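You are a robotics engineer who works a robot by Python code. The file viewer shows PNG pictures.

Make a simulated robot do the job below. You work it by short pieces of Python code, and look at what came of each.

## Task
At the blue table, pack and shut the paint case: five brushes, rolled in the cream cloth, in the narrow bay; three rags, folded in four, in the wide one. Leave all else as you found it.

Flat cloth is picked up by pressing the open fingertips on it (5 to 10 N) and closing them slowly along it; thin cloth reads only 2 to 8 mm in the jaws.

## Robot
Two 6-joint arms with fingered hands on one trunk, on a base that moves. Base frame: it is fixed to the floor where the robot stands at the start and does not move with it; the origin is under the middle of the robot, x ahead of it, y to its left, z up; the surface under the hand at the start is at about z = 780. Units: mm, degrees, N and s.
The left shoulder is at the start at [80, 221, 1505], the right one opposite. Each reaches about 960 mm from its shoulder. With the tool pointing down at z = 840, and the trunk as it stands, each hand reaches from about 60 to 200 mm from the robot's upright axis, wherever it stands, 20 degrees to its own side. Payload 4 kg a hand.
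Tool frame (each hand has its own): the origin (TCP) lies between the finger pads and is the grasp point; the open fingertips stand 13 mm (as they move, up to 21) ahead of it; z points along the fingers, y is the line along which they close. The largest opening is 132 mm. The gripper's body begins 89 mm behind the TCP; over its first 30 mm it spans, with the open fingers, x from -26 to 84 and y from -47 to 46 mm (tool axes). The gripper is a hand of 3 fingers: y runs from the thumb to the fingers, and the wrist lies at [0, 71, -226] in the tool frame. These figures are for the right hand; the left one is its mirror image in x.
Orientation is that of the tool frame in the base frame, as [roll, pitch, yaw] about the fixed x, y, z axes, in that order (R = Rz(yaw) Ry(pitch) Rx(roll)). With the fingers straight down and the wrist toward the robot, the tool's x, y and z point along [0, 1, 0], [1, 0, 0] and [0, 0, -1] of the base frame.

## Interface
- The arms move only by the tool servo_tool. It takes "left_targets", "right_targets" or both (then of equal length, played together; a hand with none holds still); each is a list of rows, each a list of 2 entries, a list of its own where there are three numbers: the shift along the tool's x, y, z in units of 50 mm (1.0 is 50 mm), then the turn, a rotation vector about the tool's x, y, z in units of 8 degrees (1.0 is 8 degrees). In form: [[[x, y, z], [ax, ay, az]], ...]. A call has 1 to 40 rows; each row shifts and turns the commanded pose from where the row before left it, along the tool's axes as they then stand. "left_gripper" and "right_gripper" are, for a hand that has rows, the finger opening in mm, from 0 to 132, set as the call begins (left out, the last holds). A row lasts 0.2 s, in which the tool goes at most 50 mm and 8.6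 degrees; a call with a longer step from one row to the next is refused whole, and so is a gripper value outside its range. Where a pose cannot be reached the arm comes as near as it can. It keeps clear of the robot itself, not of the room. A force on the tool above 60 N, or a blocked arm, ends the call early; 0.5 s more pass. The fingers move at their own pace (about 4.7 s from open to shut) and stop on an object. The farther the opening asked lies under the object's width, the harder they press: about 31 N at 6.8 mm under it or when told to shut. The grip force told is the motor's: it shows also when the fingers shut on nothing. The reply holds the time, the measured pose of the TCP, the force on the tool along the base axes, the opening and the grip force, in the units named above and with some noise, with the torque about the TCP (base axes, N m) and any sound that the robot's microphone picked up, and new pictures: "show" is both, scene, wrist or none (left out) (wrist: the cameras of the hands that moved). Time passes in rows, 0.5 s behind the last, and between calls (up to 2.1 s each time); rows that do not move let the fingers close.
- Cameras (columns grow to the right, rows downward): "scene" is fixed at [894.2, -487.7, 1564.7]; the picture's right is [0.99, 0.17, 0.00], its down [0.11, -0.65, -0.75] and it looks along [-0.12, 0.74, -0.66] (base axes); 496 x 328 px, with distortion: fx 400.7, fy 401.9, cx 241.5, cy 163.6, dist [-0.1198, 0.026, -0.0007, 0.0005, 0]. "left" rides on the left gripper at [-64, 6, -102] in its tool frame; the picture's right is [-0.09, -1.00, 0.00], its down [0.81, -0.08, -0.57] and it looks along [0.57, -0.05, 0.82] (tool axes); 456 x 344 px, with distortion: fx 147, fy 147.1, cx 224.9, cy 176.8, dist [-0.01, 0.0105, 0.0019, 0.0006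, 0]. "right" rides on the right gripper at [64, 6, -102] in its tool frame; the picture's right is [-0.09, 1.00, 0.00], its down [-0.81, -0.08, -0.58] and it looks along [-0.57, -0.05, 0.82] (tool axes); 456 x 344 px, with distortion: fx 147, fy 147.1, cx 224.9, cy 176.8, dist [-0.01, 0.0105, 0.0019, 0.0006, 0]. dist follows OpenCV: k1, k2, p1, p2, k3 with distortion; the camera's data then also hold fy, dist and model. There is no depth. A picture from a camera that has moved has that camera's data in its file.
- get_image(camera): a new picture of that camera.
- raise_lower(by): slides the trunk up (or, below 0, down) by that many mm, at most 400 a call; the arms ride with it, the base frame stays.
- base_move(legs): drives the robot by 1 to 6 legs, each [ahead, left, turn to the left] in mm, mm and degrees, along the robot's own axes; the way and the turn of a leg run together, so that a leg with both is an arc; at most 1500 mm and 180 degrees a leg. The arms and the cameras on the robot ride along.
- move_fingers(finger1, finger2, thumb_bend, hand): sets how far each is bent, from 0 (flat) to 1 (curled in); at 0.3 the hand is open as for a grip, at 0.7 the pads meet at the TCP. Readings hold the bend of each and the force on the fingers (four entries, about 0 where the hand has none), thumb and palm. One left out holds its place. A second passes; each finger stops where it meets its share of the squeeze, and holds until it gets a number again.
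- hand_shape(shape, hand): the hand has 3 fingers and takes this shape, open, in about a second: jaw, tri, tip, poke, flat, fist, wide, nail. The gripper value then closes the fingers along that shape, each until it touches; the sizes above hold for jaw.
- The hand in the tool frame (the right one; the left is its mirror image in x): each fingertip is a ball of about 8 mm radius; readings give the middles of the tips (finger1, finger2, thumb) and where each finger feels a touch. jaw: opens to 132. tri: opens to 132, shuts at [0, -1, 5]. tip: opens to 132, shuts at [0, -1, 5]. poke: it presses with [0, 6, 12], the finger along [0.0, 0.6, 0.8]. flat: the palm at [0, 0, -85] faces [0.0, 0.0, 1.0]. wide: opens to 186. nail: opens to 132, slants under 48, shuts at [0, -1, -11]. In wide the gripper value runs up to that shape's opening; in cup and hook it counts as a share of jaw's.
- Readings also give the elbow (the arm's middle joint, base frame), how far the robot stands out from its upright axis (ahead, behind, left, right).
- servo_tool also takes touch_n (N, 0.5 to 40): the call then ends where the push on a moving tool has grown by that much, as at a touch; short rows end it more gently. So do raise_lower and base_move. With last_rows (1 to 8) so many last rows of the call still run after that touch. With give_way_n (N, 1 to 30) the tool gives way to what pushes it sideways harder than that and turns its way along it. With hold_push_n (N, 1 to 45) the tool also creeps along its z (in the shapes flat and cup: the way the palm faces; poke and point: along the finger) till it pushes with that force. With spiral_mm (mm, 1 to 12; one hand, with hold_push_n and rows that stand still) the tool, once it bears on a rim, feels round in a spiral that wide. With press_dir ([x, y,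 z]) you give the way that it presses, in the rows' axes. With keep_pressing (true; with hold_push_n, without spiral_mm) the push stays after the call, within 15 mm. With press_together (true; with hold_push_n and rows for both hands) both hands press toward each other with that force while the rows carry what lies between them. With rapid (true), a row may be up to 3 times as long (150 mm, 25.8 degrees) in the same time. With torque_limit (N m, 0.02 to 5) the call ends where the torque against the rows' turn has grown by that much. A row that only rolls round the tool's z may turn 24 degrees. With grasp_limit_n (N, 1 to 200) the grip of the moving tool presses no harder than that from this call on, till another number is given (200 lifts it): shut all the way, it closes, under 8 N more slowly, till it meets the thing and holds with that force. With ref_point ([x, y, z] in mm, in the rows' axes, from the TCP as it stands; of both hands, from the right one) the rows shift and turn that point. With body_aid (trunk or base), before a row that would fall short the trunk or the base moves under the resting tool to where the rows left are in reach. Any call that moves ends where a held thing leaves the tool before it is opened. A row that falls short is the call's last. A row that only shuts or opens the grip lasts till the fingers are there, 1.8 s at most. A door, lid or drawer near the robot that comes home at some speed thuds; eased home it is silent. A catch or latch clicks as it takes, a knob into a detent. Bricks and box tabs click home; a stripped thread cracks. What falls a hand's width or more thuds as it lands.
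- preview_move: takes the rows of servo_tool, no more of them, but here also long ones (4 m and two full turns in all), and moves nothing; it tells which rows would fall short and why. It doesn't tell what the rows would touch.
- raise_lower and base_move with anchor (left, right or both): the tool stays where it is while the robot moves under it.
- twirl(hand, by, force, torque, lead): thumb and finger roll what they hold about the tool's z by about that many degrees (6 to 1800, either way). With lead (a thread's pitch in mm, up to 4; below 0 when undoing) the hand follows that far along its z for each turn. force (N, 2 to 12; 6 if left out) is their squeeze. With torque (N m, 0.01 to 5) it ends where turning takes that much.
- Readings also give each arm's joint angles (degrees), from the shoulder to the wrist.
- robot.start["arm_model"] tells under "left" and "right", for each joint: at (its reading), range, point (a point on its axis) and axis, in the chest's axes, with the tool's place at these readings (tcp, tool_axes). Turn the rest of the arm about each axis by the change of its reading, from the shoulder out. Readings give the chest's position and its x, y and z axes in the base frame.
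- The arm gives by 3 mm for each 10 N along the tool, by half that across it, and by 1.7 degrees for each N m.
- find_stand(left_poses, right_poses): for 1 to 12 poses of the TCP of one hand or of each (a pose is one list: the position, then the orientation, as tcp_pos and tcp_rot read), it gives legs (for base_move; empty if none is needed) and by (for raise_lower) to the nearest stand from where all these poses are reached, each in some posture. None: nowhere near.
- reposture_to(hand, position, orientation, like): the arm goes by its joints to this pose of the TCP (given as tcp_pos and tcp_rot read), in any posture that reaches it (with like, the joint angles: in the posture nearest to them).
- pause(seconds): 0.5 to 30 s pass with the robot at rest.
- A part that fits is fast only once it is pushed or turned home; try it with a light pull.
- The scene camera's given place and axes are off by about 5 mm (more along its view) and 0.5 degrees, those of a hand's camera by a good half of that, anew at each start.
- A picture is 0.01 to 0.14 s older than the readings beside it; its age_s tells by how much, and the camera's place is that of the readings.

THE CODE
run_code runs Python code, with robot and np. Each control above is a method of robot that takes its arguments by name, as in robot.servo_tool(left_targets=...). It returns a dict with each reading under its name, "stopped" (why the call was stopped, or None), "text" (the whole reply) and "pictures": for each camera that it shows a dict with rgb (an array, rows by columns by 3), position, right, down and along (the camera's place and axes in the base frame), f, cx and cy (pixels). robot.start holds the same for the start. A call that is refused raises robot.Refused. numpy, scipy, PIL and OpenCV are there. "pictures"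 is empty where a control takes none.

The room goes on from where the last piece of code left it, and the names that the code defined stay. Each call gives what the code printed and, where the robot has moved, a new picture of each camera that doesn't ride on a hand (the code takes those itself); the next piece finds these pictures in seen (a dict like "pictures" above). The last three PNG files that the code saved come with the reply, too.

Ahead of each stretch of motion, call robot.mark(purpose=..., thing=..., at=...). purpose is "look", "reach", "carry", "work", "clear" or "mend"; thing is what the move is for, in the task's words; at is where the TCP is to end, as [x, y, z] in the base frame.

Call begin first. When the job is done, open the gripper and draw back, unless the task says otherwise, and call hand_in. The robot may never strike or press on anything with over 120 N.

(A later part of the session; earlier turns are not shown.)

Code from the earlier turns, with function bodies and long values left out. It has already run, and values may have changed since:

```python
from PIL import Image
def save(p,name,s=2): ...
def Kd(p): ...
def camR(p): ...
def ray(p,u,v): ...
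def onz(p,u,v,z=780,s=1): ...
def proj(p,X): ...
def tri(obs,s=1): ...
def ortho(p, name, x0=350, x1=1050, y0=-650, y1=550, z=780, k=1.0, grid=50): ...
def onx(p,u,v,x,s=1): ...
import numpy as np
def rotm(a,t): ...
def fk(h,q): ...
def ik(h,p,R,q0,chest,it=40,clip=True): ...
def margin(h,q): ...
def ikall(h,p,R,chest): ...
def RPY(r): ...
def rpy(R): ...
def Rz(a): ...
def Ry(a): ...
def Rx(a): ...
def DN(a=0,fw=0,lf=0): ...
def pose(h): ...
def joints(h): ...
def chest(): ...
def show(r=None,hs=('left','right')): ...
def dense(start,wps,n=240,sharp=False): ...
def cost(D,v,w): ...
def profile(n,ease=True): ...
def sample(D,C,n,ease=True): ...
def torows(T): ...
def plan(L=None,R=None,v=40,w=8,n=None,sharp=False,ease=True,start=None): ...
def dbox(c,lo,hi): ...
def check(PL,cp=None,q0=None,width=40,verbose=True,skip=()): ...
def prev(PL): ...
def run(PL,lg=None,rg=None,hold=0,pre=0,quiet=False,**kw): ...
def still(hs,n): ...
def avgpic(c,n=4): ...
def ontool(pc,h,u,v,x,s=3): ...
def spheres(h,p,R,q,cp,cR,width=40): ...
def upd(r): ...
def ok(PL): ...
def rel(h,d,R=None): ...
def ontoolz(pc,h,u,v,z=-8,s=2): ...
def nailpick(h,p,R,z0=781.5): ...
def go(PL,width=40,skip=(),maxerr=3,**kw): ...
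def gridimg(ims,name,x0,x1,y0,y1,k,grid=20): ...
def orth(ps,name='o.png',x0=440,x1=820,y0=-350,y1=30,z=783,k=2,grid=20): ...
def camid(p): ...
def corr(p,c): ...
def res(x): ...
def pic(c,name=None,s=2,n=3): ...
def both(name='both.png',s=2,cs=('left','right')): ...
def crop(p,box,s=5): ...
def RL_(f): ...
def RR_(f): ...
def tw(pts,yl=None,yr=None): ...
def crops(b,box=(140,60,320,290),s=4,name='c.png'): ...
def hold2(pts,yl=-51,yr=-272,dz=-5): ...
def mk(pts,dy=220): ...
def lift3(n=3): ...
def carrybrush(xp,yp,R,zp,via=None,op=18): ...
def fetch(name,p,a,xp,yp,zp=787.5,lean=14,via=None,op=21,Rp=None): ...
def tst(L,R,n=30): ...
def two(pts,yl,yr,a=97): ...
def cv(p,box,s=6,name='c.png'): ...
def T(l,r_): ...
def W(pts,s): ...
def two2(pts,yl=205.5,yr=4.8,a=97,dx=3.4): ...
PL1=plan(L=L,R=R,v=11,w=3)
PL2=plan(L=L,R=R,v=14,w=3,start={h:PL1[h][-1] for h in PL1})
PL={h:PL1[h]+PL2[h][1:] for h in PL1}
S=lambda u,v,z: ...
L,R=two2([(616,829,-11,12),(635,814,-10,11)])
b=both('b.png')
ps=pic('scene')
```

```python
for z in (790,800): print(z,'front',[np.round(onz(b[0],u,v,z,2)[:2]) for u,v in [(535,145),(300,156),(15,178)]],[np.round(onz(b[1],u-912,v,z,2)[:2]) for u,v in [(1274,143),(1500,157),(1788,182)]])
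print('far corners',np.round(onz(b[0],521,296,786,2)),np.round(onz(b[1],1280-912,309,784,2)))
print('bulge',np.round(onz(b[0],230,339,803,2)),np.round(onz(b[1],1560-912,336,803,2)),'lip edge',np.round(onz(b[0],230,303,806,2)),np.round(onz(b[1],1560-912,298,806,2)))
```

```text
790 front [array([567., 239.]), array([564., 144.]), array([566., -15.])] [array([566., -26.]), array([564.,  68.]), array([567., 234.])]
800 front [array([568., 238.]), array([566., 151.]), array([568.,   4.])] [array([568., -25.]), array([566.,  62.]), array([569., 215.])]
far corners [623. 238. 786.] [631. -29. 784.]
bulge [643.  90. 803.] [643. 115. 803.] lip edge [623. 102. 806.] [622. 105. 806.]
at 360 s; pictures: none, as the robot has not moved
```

```python
L,R=two2([(641,807,-8,11)])
r=go(plan(L=L,R=R,v=5,w=3),width=0,quiet=True)
robot.mark(purpose='clear',thing='cream cloth',at=[622,10,830])
L=W([(641,209,809,-8,11),(636,205,830,-3,13),(612,178,830,3,16)],1); R=W([(644.5,2,809,-8,11),(640,4,830,-3,13),(615,22,830,3,16)],-1)
r=go(plan(L=L,R=R,v=9,w=4),width=18,lg=18,rg=18,pre=2)
b=both('b.png'); ps=pic('scene'); cv(ps,(110,180,210,290),8)
```

```text
left rows 2 ikerr 0.1 margin 26 maxstep 1 qend [-21.  21.  55. -26. -88. -76.] {}
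right rows 2 ikerr 0.1 margin 27 maxstep 1 qend [-15.  18.  59. -27. -87. -81.] {}
  arms gap (-8, 2, 'wrist', 'wrist')
left rows 9 ikerr 0.3 margin 25 maxstep 5 qend [-25.   8.  77. -25. -89. -69.] {}
right rows 9 ikerr 0.3 margin 26 maxstep 4 qend [-17.   5.  81. -25. -86. -76.] {}
  arms gap (-12, 9, 'wrist', 'wrist')
t 364.7 stopped None base [129.7, 128.3, 0.4] chest [131.0, 127.0, 1500.9] 
  left [611.8, 178.2, 829.5] [164.4, -4.6, -6.0] F [0.8, 0.5, 0.2] w 17.7 g 0.0 q [-24.9   7.1  77.9 -24.5 -88.9 -69.1] ff [0.0, 0.0, 0.0, 0.0, 0.0, 0.0]
  right [615.1, 21.8, 830.1] [164.1, 4.7, -173.9] F [0.8, 0.8, -1.0] w 18.3 g 0.0 q [-17.    3.9  81.9 -24.7 -86.5 -76. ] ff [0.0, 0.0, 0.0, 0.0, 0.1, 0.0]
at 365 s; pictures: scene, b.png, c.png
```

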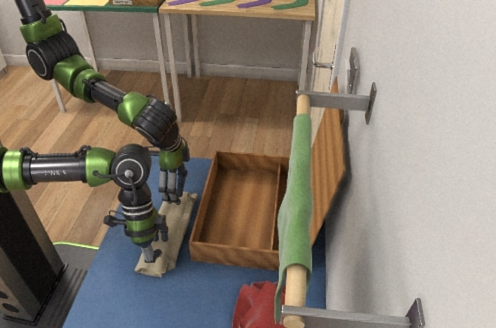

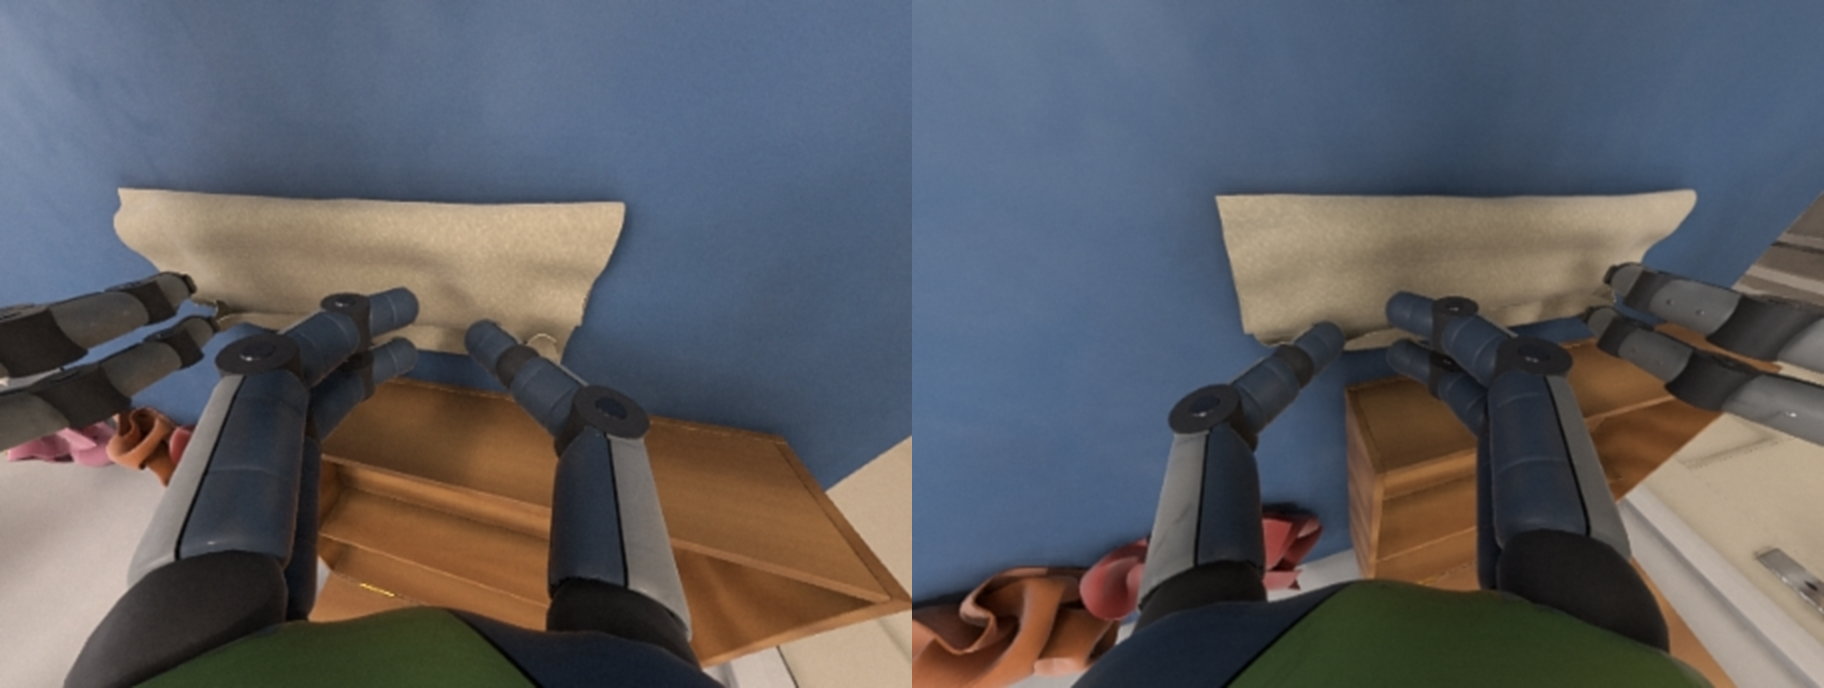

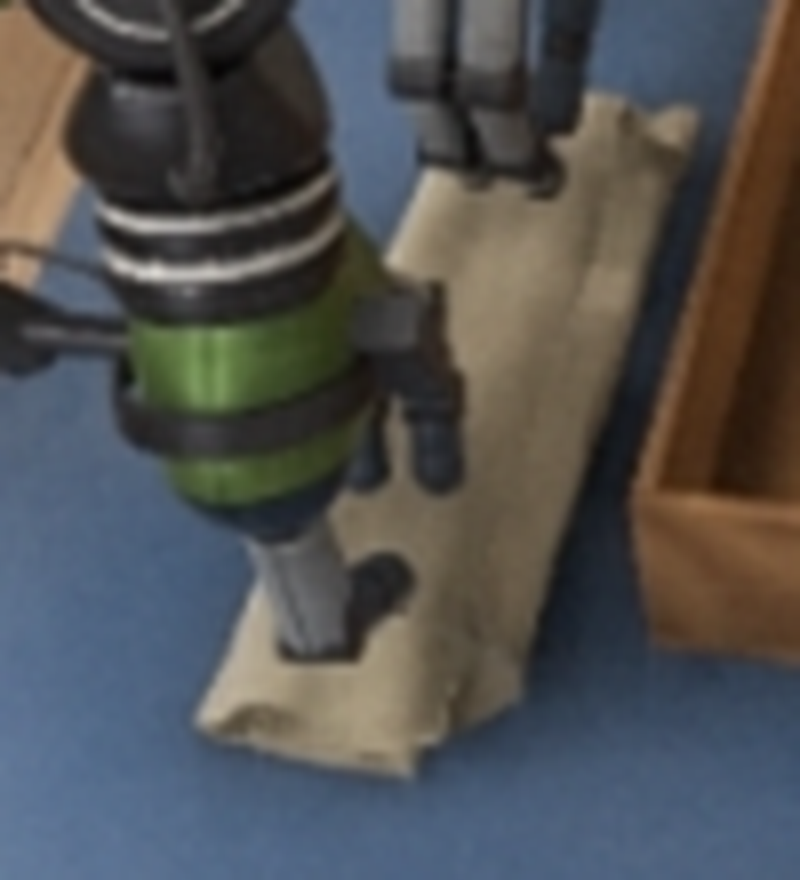

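```python
ims=[np.array(Image.fromarray(b[0]['rgb'][135:190,80:310]).resize((1840,440),Image.LANCZOS)),np.array(Image.fromarray(b[1]['rgb'][135:190,150:380]).resize((1840,440),Image.LANCZOS))]
Image.fromarray(np.vstack(ims)).save('c.png')
orth([b[0],b[1],ps],name='o.png',x0=540,x1=700,y0=-60,y1=260,z=792,k=2)
```

```text
at 365 s; pictures: c.png, o.png
```

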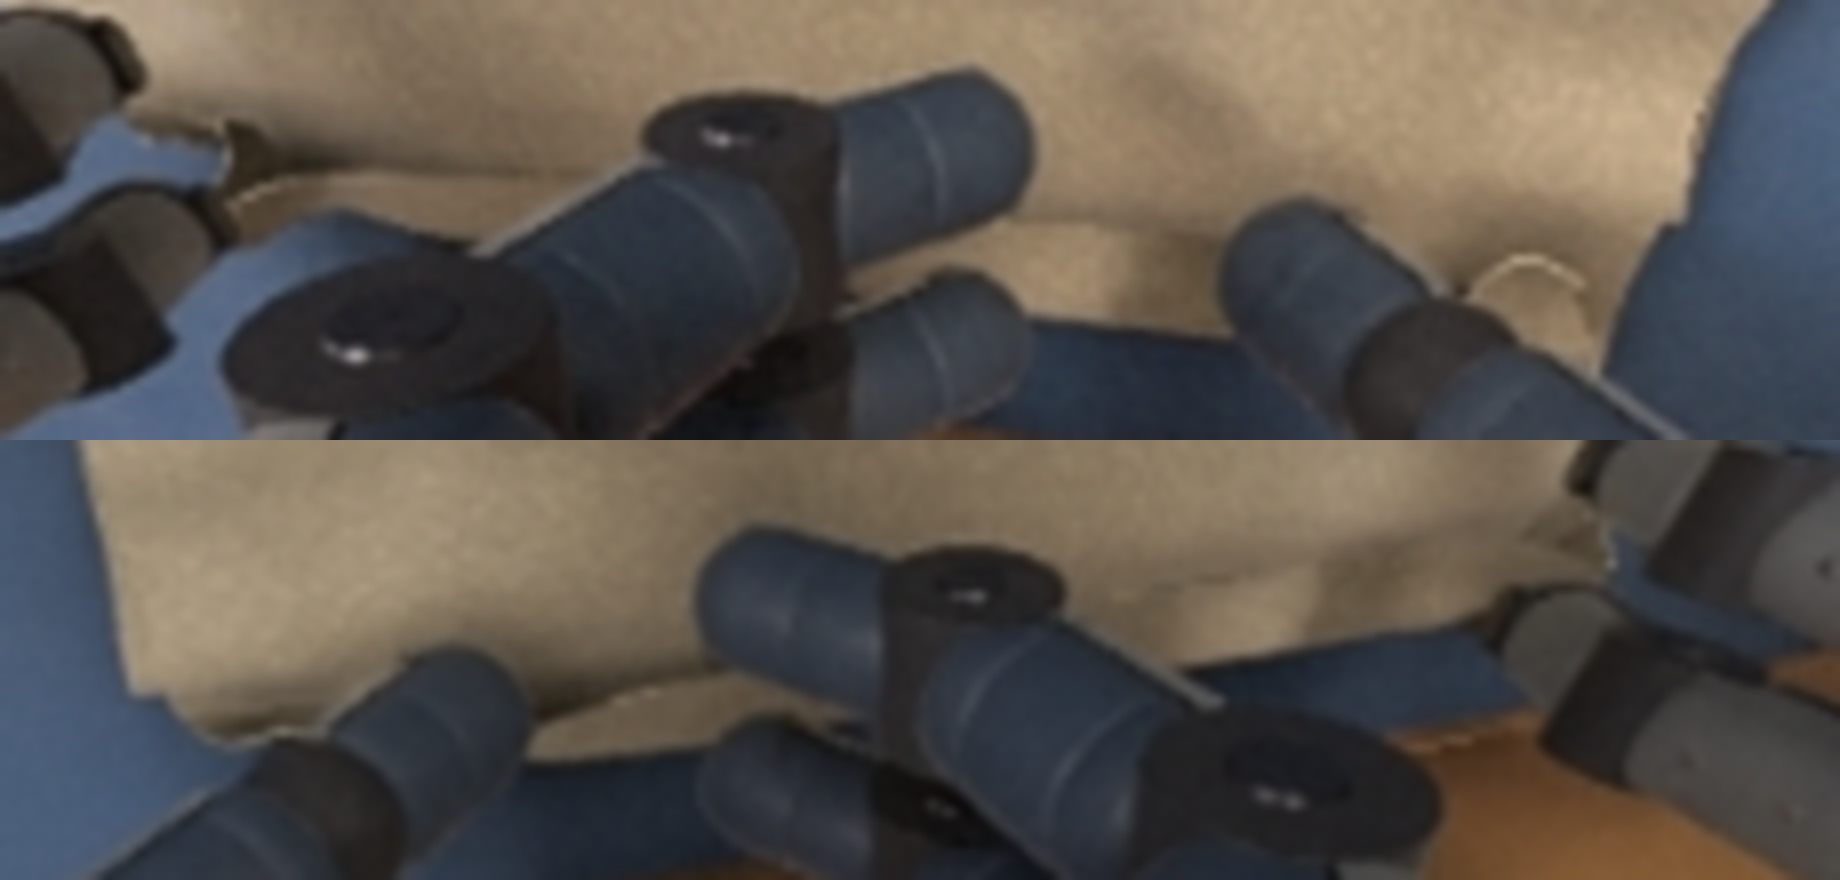

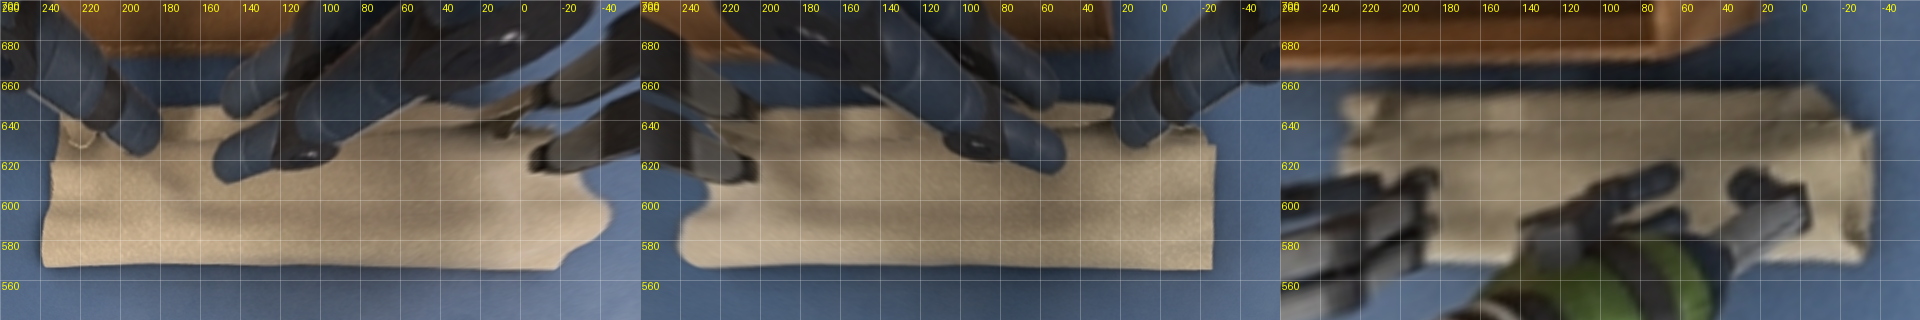

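```python
robot.mark(purpose='work',thing='cream cloth, stroke the end flat',at=[658,33,803])
L=W([(608,194,815,3,16),(614,196,808,3,16),(630,195,806,3,16),(643,191,803,4,16),(657,186,802.5,7,16),(655,186,822,7,16)],1)
R=W([(610,31,819,3,16),(616,33,812,3,16),(632,33,808,3,16),(645,34,803.5,4,16),(660,36,802.5,7,16),(658,36,822,7,16)],-1)
r=go(plan(L=L,R=R,v=7,w=4),width=18)
b=both('b.png'); ps=pic('scene'); cv(ps,(110,180,210,290),8)
```

```text
left rows 16 ikerr 0.1 margin 27 maxstep 2 qend [-22.  12.  70. -26. -82. -67.] {('finger', 'cfront'): (10, 13)}
right rows 16 ikerr 0.1 margin 29 maxstep 2 qend [-18.  10.  72. -26. -81. -71.] {('finger', 'cfront'): (7, 13), ('finger', 'cright'): (13, 13)}
  arms gap (-19, 14, 'wrist', 'wrist')
t 368.3 stopped None base [129.7, 128.3, 0.4] chest [131.4, 127.1, 1500.9] 
  left [655.1, 186.2, 822.2] [164.8, -8.7, -4.8] F [-0.1, 0.8, -0.1] w 17.7 g 0.1 q [-22.7  11.1  71.3 -26.5 -82.7 -67.1] ff [0.0, 0.0, 0.0, 0.0, 0.1, 0.0]
  right [658.0, 35.5, 821.6] [165.2, 8.7, -175.2] F [-0.3, 0.4, -1.3] w 17.4 g 0.2 q [-18.1   9.2  73.6 -26.9 -81.6 -70.7] ff [0.0, 0.0, 0.1, 0.0, 0.0, 0.0]
at 368 s; pictures: scene, b.png, c.png
```

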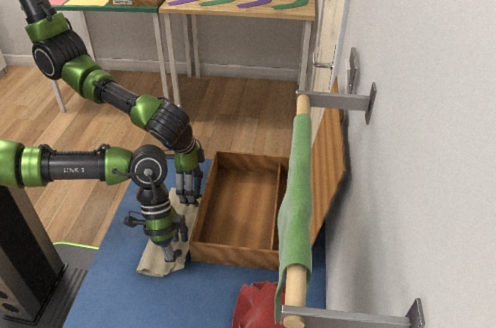

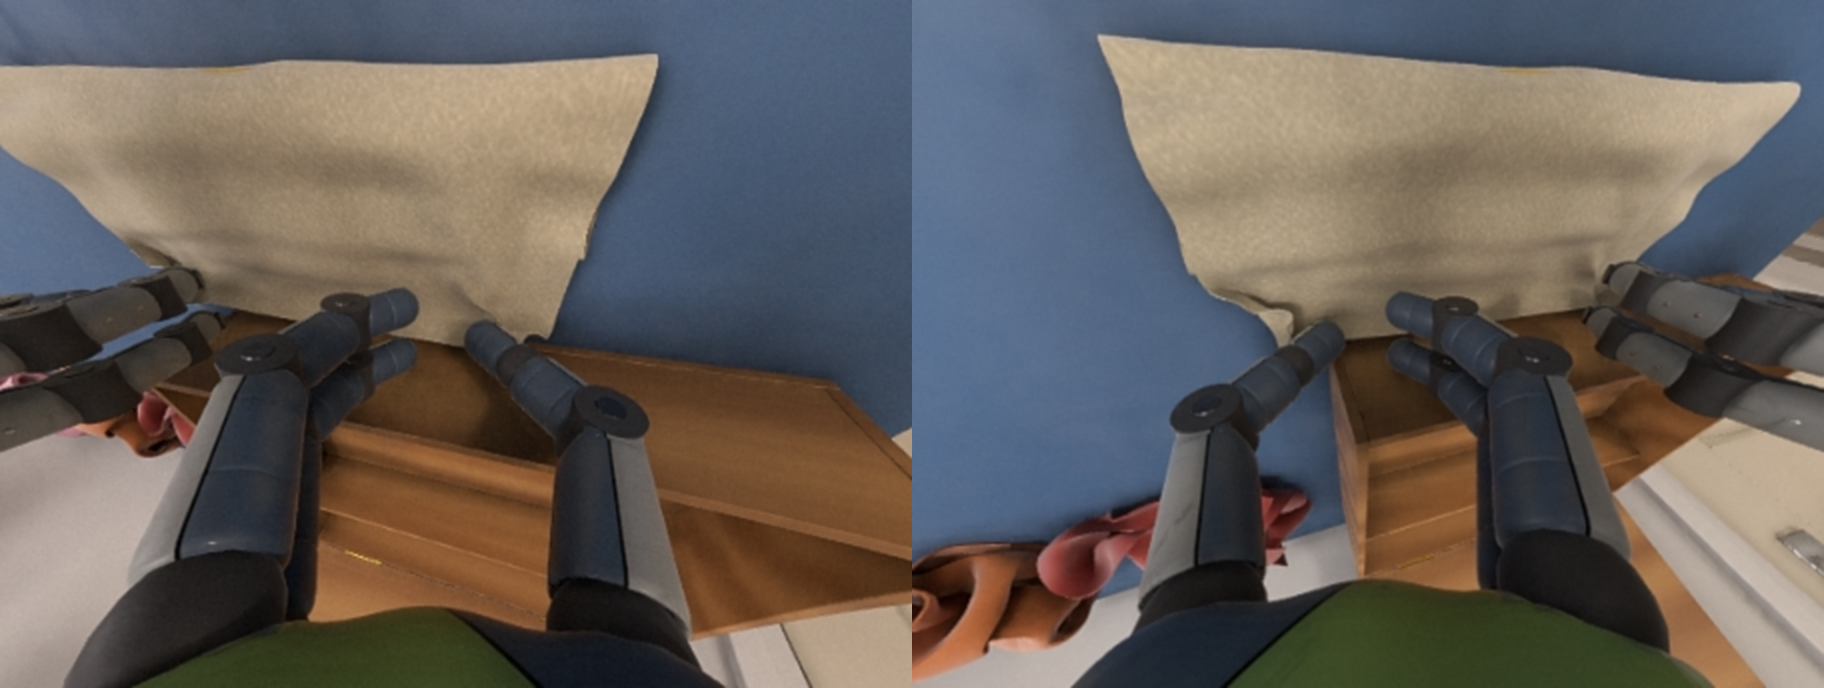

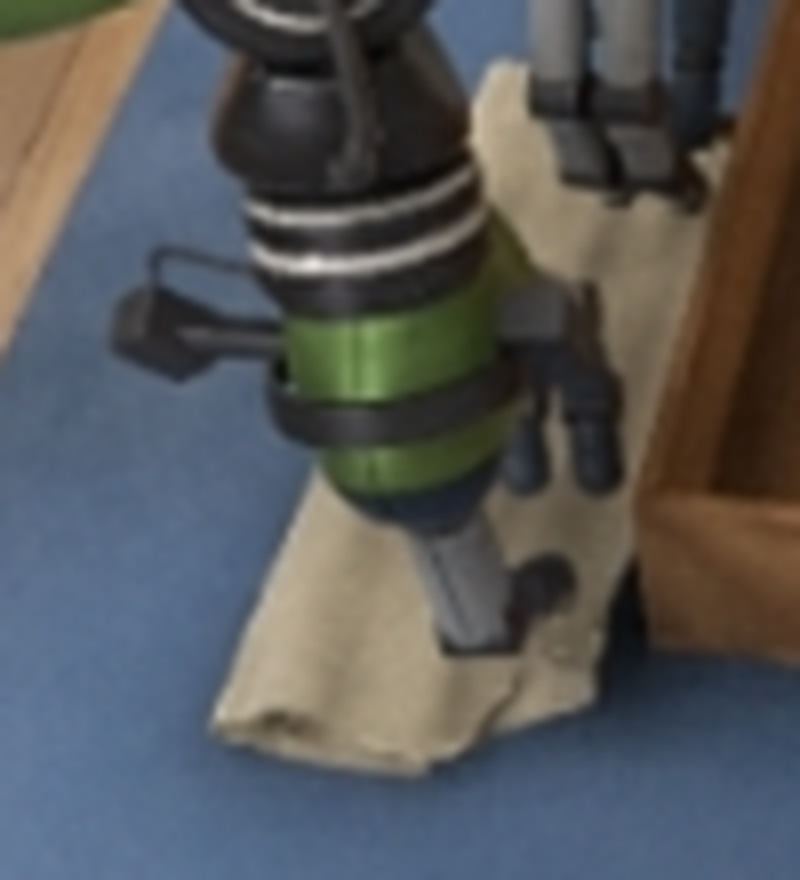

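```python
print('front',[np.round(onz(b[0],u,v,790,2)[:2]) for u,v in [(657,56),(225,71)]],[np.round(onz(b[1],u-912,v,790,2)[:2]) for u,v in [(1098,36),(1350,53)]])
print('tail',np.round(onz(b[0],440,343,783,2)),np.round(onz(b[1],1360-912,339,783,2)))
robot.mark(purpose='work',thing='cream cloth, roll up the tail',at=[520,100,808])
RP=DN(97.8,0,1)
PL=plan(R=[([640,60,832],DN(97.5,3,9)),([618,98,826],RP),([613,100,814],RP)],L=[([625,240,845],DN(-115,5,-16)),([550,262,845],DN(-150,0,-10))],v=18,w=6)
r=go(PL,width=40,rg=46,lg=27)
r=run(plan(R=[([613,100,801],RP)],v=2.5,ease=False),touch_n=3)
pr=pic('right','r.png',2)
```

```text
front [array([575., 239.]), array([573., 101.])] [array([572., -26.]), array([571.,  38.])]
tail [690. 172. 783.] [689.  46. 783.]
left rows 12 ikerr 0.1 margin 33 maxstep 6 qend [ -16.  -13.  100.  -23.  -59. -124.] {('finger', 'cfront'): (12, 0)}
right rows 12 ikerr 0.3 margin 19 maxstep 2 qend [-33.  17.  59. -35. -95. -62.] {('finger', 'cfront'): (9, 0)}
  arms gap (-20, 0, 'wrist', 'wrist')
t 371.3 stopped None base [129.7, 128.3, 0.4] chest [130.6, 128.0, 1500.9] 
  left [549.8, 262.4, 844.8] [174.7, -8.8, -59.6] F [0.9, 0.1, 0.7] w 25.2 g 0.0 q [ -16.5  -13.1  100.5  -22.6  -58.7 -123.8] ff [0.0, 0.1, 0.0, 0.0, 0.0, 0.1]
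  right [612.7, 100.7, 814.5] [178.8, 0.1, -172.5] F [-0.8, 0.1, -0.8] w 44.9 g 0.1 q [-33.   16.7  60.9 -34.6 -95.6 -61.9] ff [0.1, 0.0, 0.0, 0.0, 0.0, 0.0]
t 373.0 stopped stopped in row 6 (right hand): the force on the tool changed by as much as was asked; the commanded pose now lies on the row's line, as far along as the tool got base [129.7, 128.3, 0.4] chest [131.0, 127.9, 1500.8] 
  right [613.1, 100.5, 806.9] [178.9, 0.0, -172.0] F [-0.4, 0.6, -0.5] w 46.1 g 0.0 q [-33.1  17.2  58.8 -34.7 -94.2 -61.5] ff [0.0, 0.1, 0.0, 0.0, 0.7, 0.1]
at 373 s; pictures: scene, r.png
```

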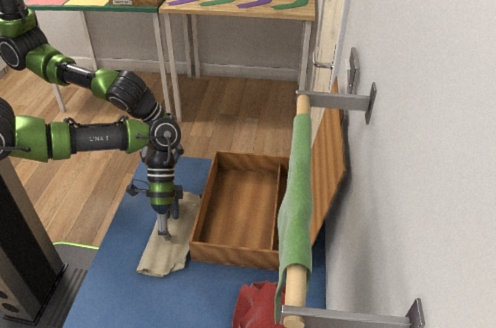

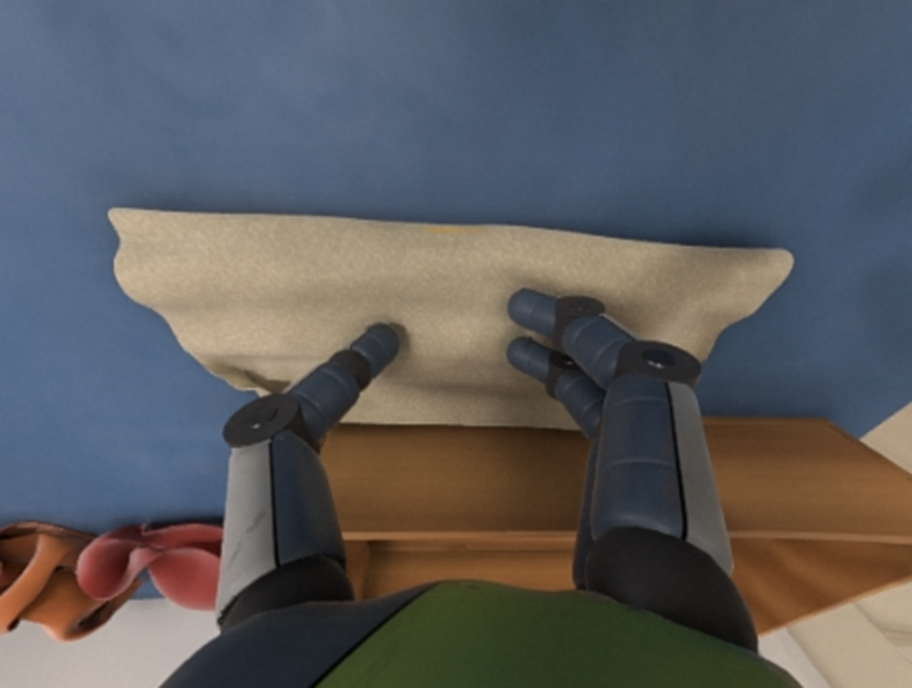

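```python
p0,_=pose('right')
r=run(plan(R=[(p0+[-45,-1,0],RP)],v=5),pre=1,hold_push_n=3)
pr=pic('right','r.png',2); ps=pic('scene'); cv(ps,(100,180,210,290),8)
```

```text
t 376.1 stopped None base [129.7, 128.3, 0.4] chest [130.0, 127.9, 1500.9] 
  right [568.0, 99.4, 806.0] [179.0, 0.2, -172.0] F [0.4, 0.8, 2.0] w 45.8 g 0.1 q [-36.3  10.4  68.  -34.  -97.9 -60.2] ff [0.1, 0.1, 0.0, 0.1, 1.9, 0.0]
at 376 s; pictures: scene, r.png, c.png
```

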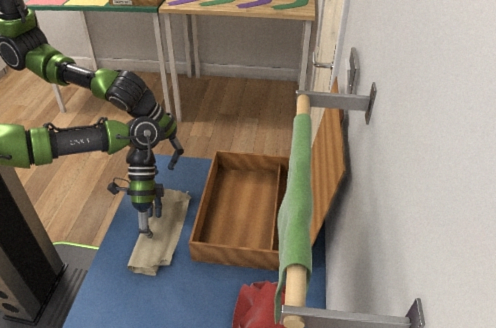

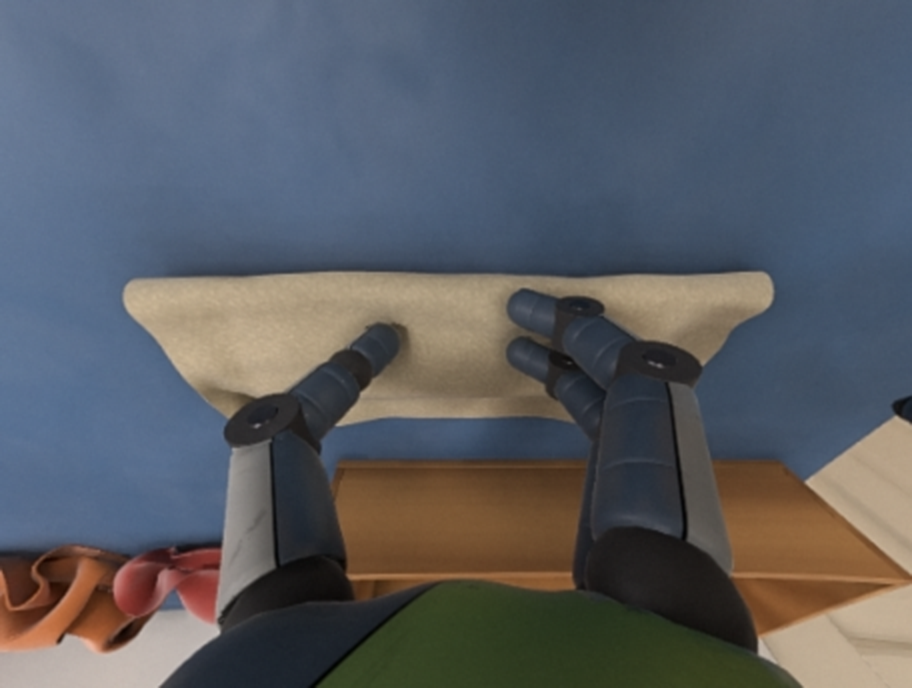

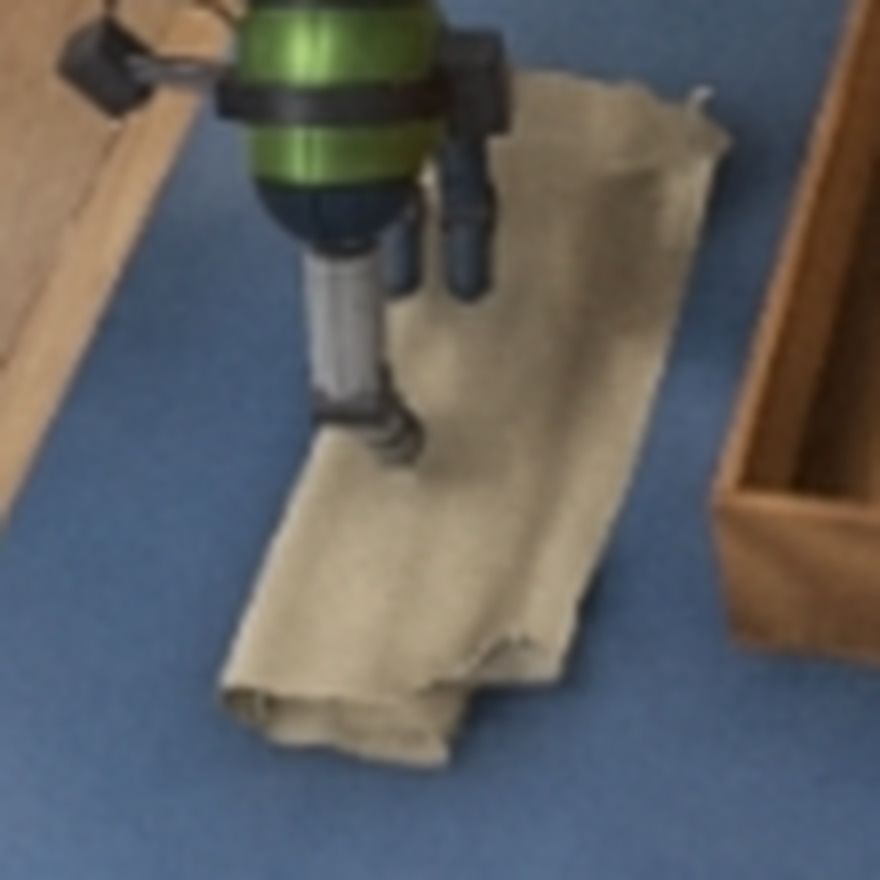

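```python
S=lambda u,v,z: np.round(onz(ps,100+u/8,180+v/8,z)[:2])
print('front',np.round(onz(pr,450,273,790,2)),'far',S(448,765,783),'tail',S(640,450,786),np.round(onz(pr,450,417,786,2)))
p0,_=pose('right')
r=run(plan(R=[(p0+[-42,-1,0],RP)],v=5),hold_push_n=3)
pr=pic('right','r.png',2); ps=pic('scene'); cv(ps,(90,170,200,290),8)
```

```text
front [544.  99. 790.] far [620. -30.] tail [645.  85.] [634. 104. 786.]
t 379.5 stopped None base [129.7, 128.3, 0.4] chest [129.7, 127.9, 1500.9] 
  right [525.6, 98.4, 806.2] [179.2, 0.3, -172.4] F [0.3, 0.2, 4.0] w 45.8 g 0.1 q [ -39.8    4.8   75.1  -33.  -101.3  -57.6] ff [0.0, 0.0, 0.0, 0.1, 4.1, 0.1]
at 380 s; pictures: scene, r.png, c.png
```

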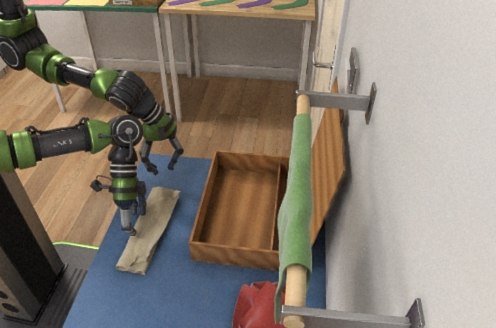

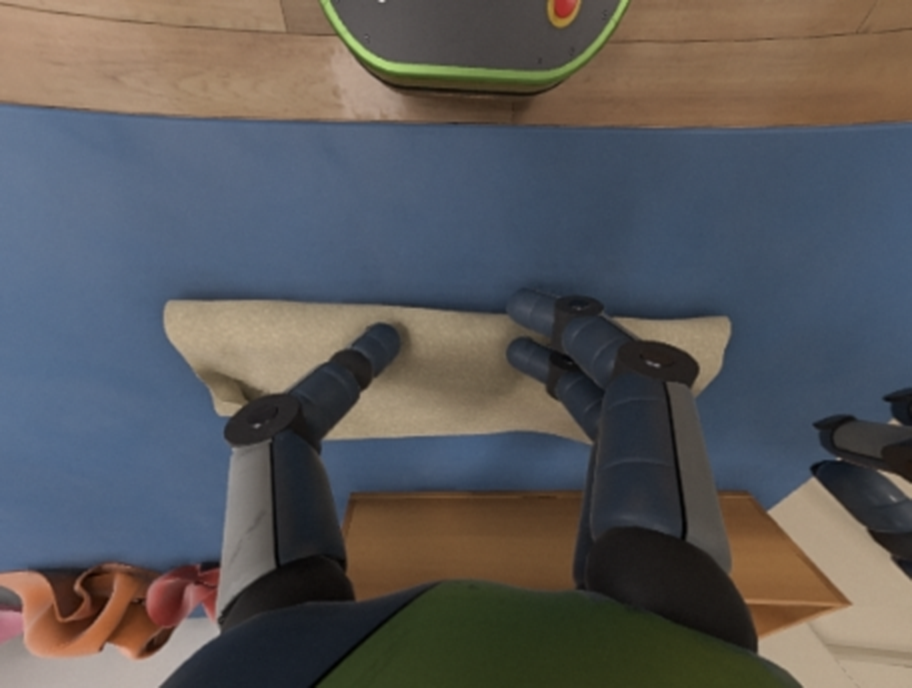

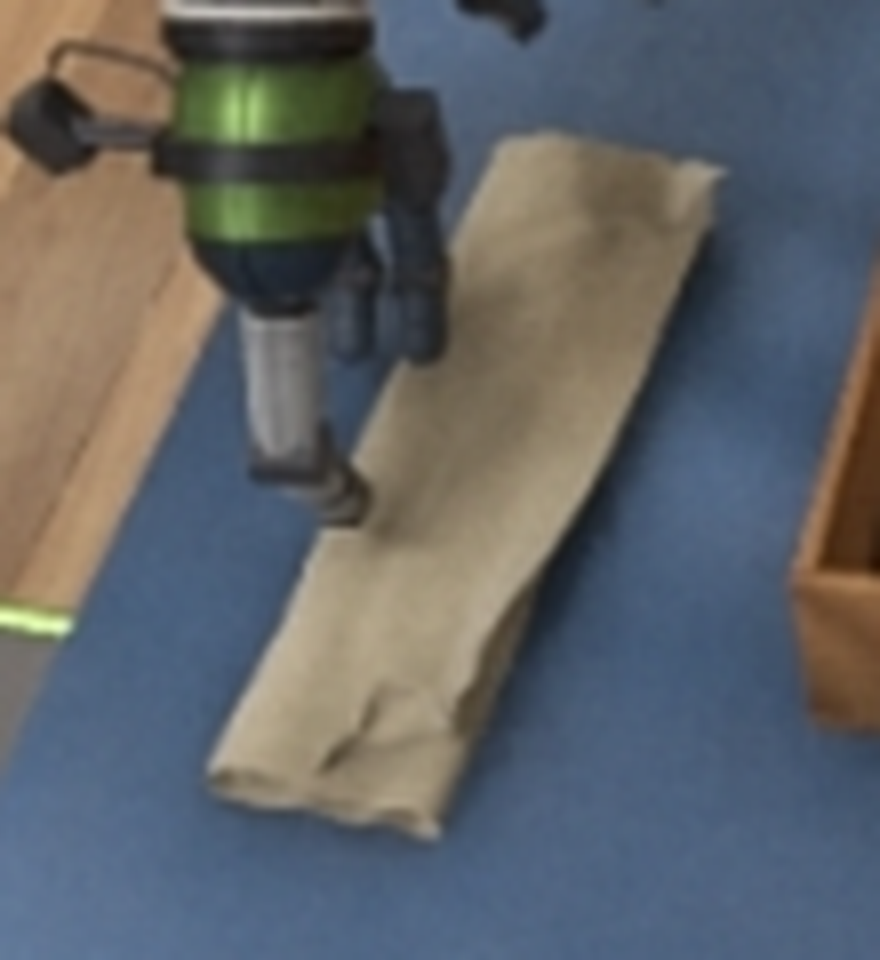

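```python
robot.mark(purpose='reach',thing='roll of brushes, both ends',at=[555,-20,835])
PL=plan(R=[([526,97,822],RP),([540,40,842],DN(135,0,3)),([556,-22,838],DN(170,0,0))],L=[([556,232,838],DN(-172,0,0))],v=22,w=8)
r=go(PL,width=30,rg=30,lg=30)
b=both('b.png'); ps=pic('scene'); cv(ps,(90,170,200,290),8); orth([b[0],b[1],ps],name='o.png',x0=480,x1=640,y0=-60,y1=260,z=790,k=2)
```

```text
left rows 12 ikerr 0.0 margin 33 maxstep 1 qend [ -24.  -10.   96.  -25.  -53. -139.] {}
right rows 12 ikerr 0.1 margin 13 maxstep 11 qend [ -16.  -13.   98.  -22.  -51. -145.] {}
  arms gap (-44, 2, 'wrist', 'wrist')
t 382.8 stopped None base [129.7, 128.3, 0.4] chest [129.8, 127.1, 1500.9] 
  left [556.4, 231.3, 838.2] [179.9, 0.1, -82.0] F [-0.1, 0.9, -0.2] w 28.7 g 0.0 q [ -24.9  -10.7   96.8  -25.4  -53.7 -138.2] ff [0.1, 0.1, 0.1, 0.1, 0.1, 0.1]
  right [556.7, -22.9, 836.4] [-180.0, -0.2, -99.9] F [0.3, 0.6, -1.1] w 29.3 g 0.1 q [ -16.4  -13.3   98.8  -22.1  -50.7 -144.7] ff [0.0, 0.1, 0.0, 0.0, 0.0, 0.0]
at 383 s; pictures: scene, b.png, c.png, o.png
```

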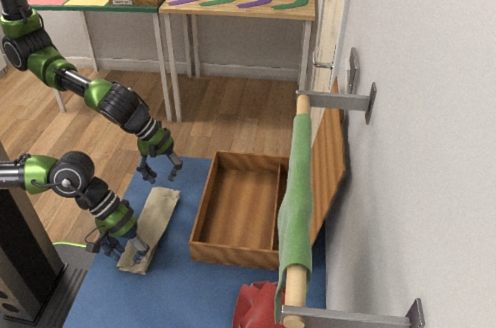

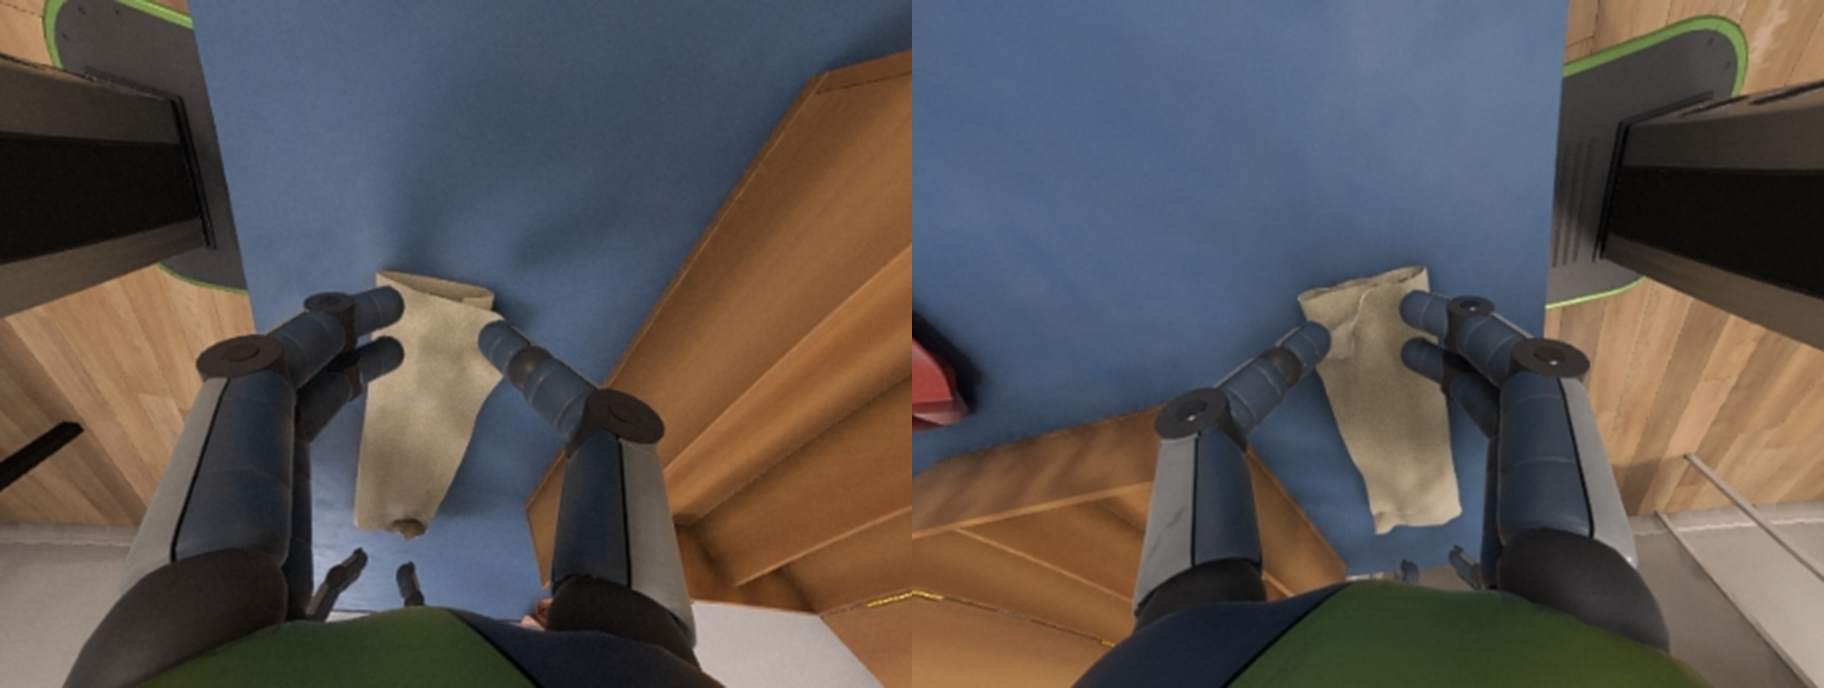

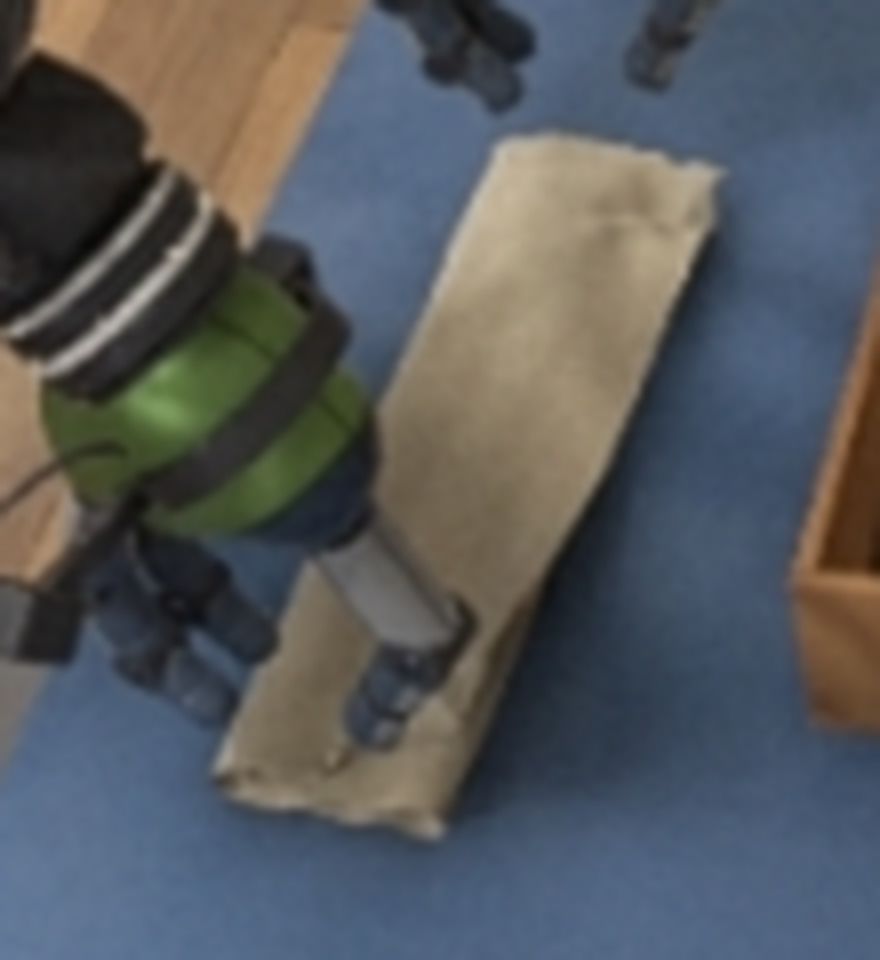

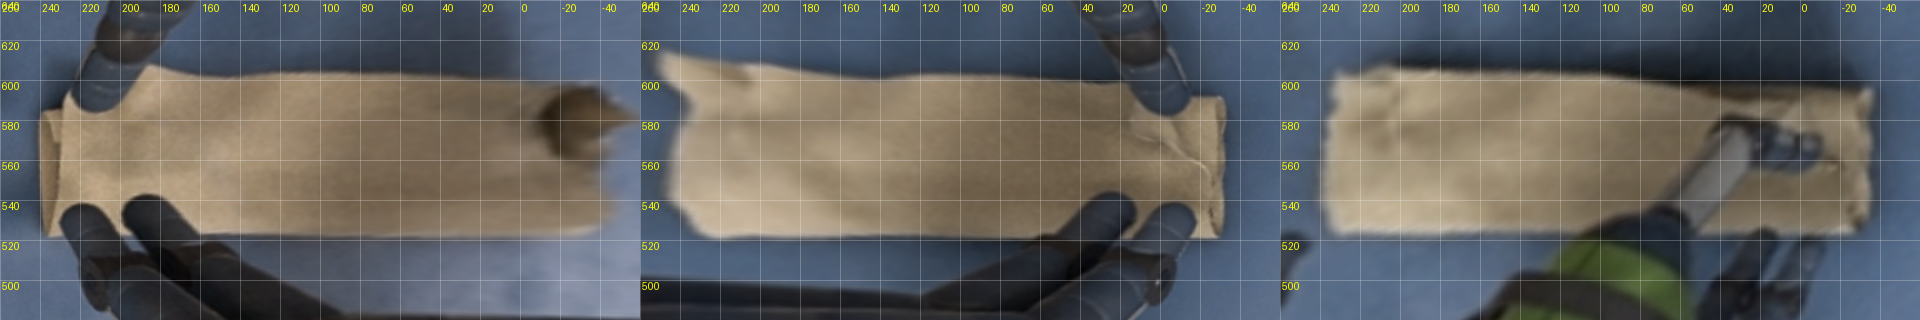

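```python
RL,RR=DN(-179,0,0),DN(180,0,0)
robot.mark(purpose='reach',thing='roll of brushes, both ends',at=[556,-19,797])
r=go(plan(L=[([554,217,815],RL),([554,216,806],RL)],R=[([556,-19,815],RR),([556,-19,806],RR)],v=10,w=4),width=30,quiet=True)
r=run(plan(L=[([554,216,791],RL)],R=[([556,-19,791],RR)],v=3,ease=False),touch_n=3)
robot.mark(purpose='work',thing='roll of brushes, pinch both ends',at=[556,-19,796])
r=run(still(['left','right'],3),hold_push_n=7)
r=run(still(['left','right'],7),lg=0,rg=0,hold_push_n=7,grasp_limit_n=25)
b=both('b.png'); ps=pic('scene'); cv(ps,(90,170,200,290),8)
```

```text
left rows 5 ikerr 0.2 margin 29 maxstep 2 qend [ -26.   -9.   89.  -23.  -46. -142.] {}
right rows 5 ikerr 0.2 margin 14 maxstep 5 qend [ -15.  -12.   92.  -14.  -42. -158.] {}
t 386.0 stopped stopped in row 6 (right hand): the force on the tool changed by as much as was asked; the commanded pose now lies on the row's line, as far along as the tool got base [129.7, 128.3, 0.4] chest [130.2, 127.0, 1500.8] 
  left [554.6, 215.8, 796.5] [-179.9, 0.0, -89.0] F [0.2, 0.0, 0.9] w 29.0 g 0.1 q [ -26.3   -9.2   88.3  -24.5  -44.8 -140.9] ff [0.0, 0.0, 0.0, 0.1, 0.0, 0.1]
  right [556.9, -19.2, 796.8] [180.0, 0.2, -90.0] F [0.2, 0.4, 1.8] w 29.6 g 0.0 q [ -14.5  -12.4   91.2  -14.4  -40.6 -157.3] ff [0.0, 0.0, 0.0, 0.0, 0.0, 0.0]
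t 386.8 stopped None base [129.7, 128.3, 0.4] chest [128.3, 127.1, 1501.1] 
  left [554.3, 215.7, 795.8] [-179.7, 0.0, -89.1] F [-0.4, -0.4, 7.4] w 29.3 g 0.0 q [ -26.2   -9.1   87.9  -24.7  -44.3 -140.7] ff [0.0, 0.1, 0.0, 0.0, 0.0, 0.1]
  right [555.4, -18.7, 796.0] [-179.9, 0.2, -90.0] F [1.0, 0.0, 4.4] w 29.9 g 0.0 q [ -14.6  -12.3   90.9  -14.6  -40.3 -157.1] ff [0.0, 0.0, 0.0, 0.1, 0.0, 0.1]
t 390.0 stopped None base [129.7, 128.3, 0.4] chest [128.2, 127.0, 1501.0] 
  left [555.0, 214.8, 795.6] [-179.5, -0.2, -89.1] F [-0.3, -2.9, 6.9] w 0.0 g 24.9 q [ -26.3   -9.    87.8  -24.7  -44.1 -140.6] ff [0.0, 0.1, 0.0, 0.1, 0.0, 0.0]
  right [555.7, -17.9, 795.2] [-179.8, 0.4, -89.9] F [-0.3, 3.3, 7.2] w 0.0 g 25.2 q [ -14.6  -12.3   90.7  -14.5  -40.1 -157. ] ff [0.0, 0.0, 0.0, 0.1, 0.0, 0.1]
at 390 s; pictures: scene, b.png, c.png
```

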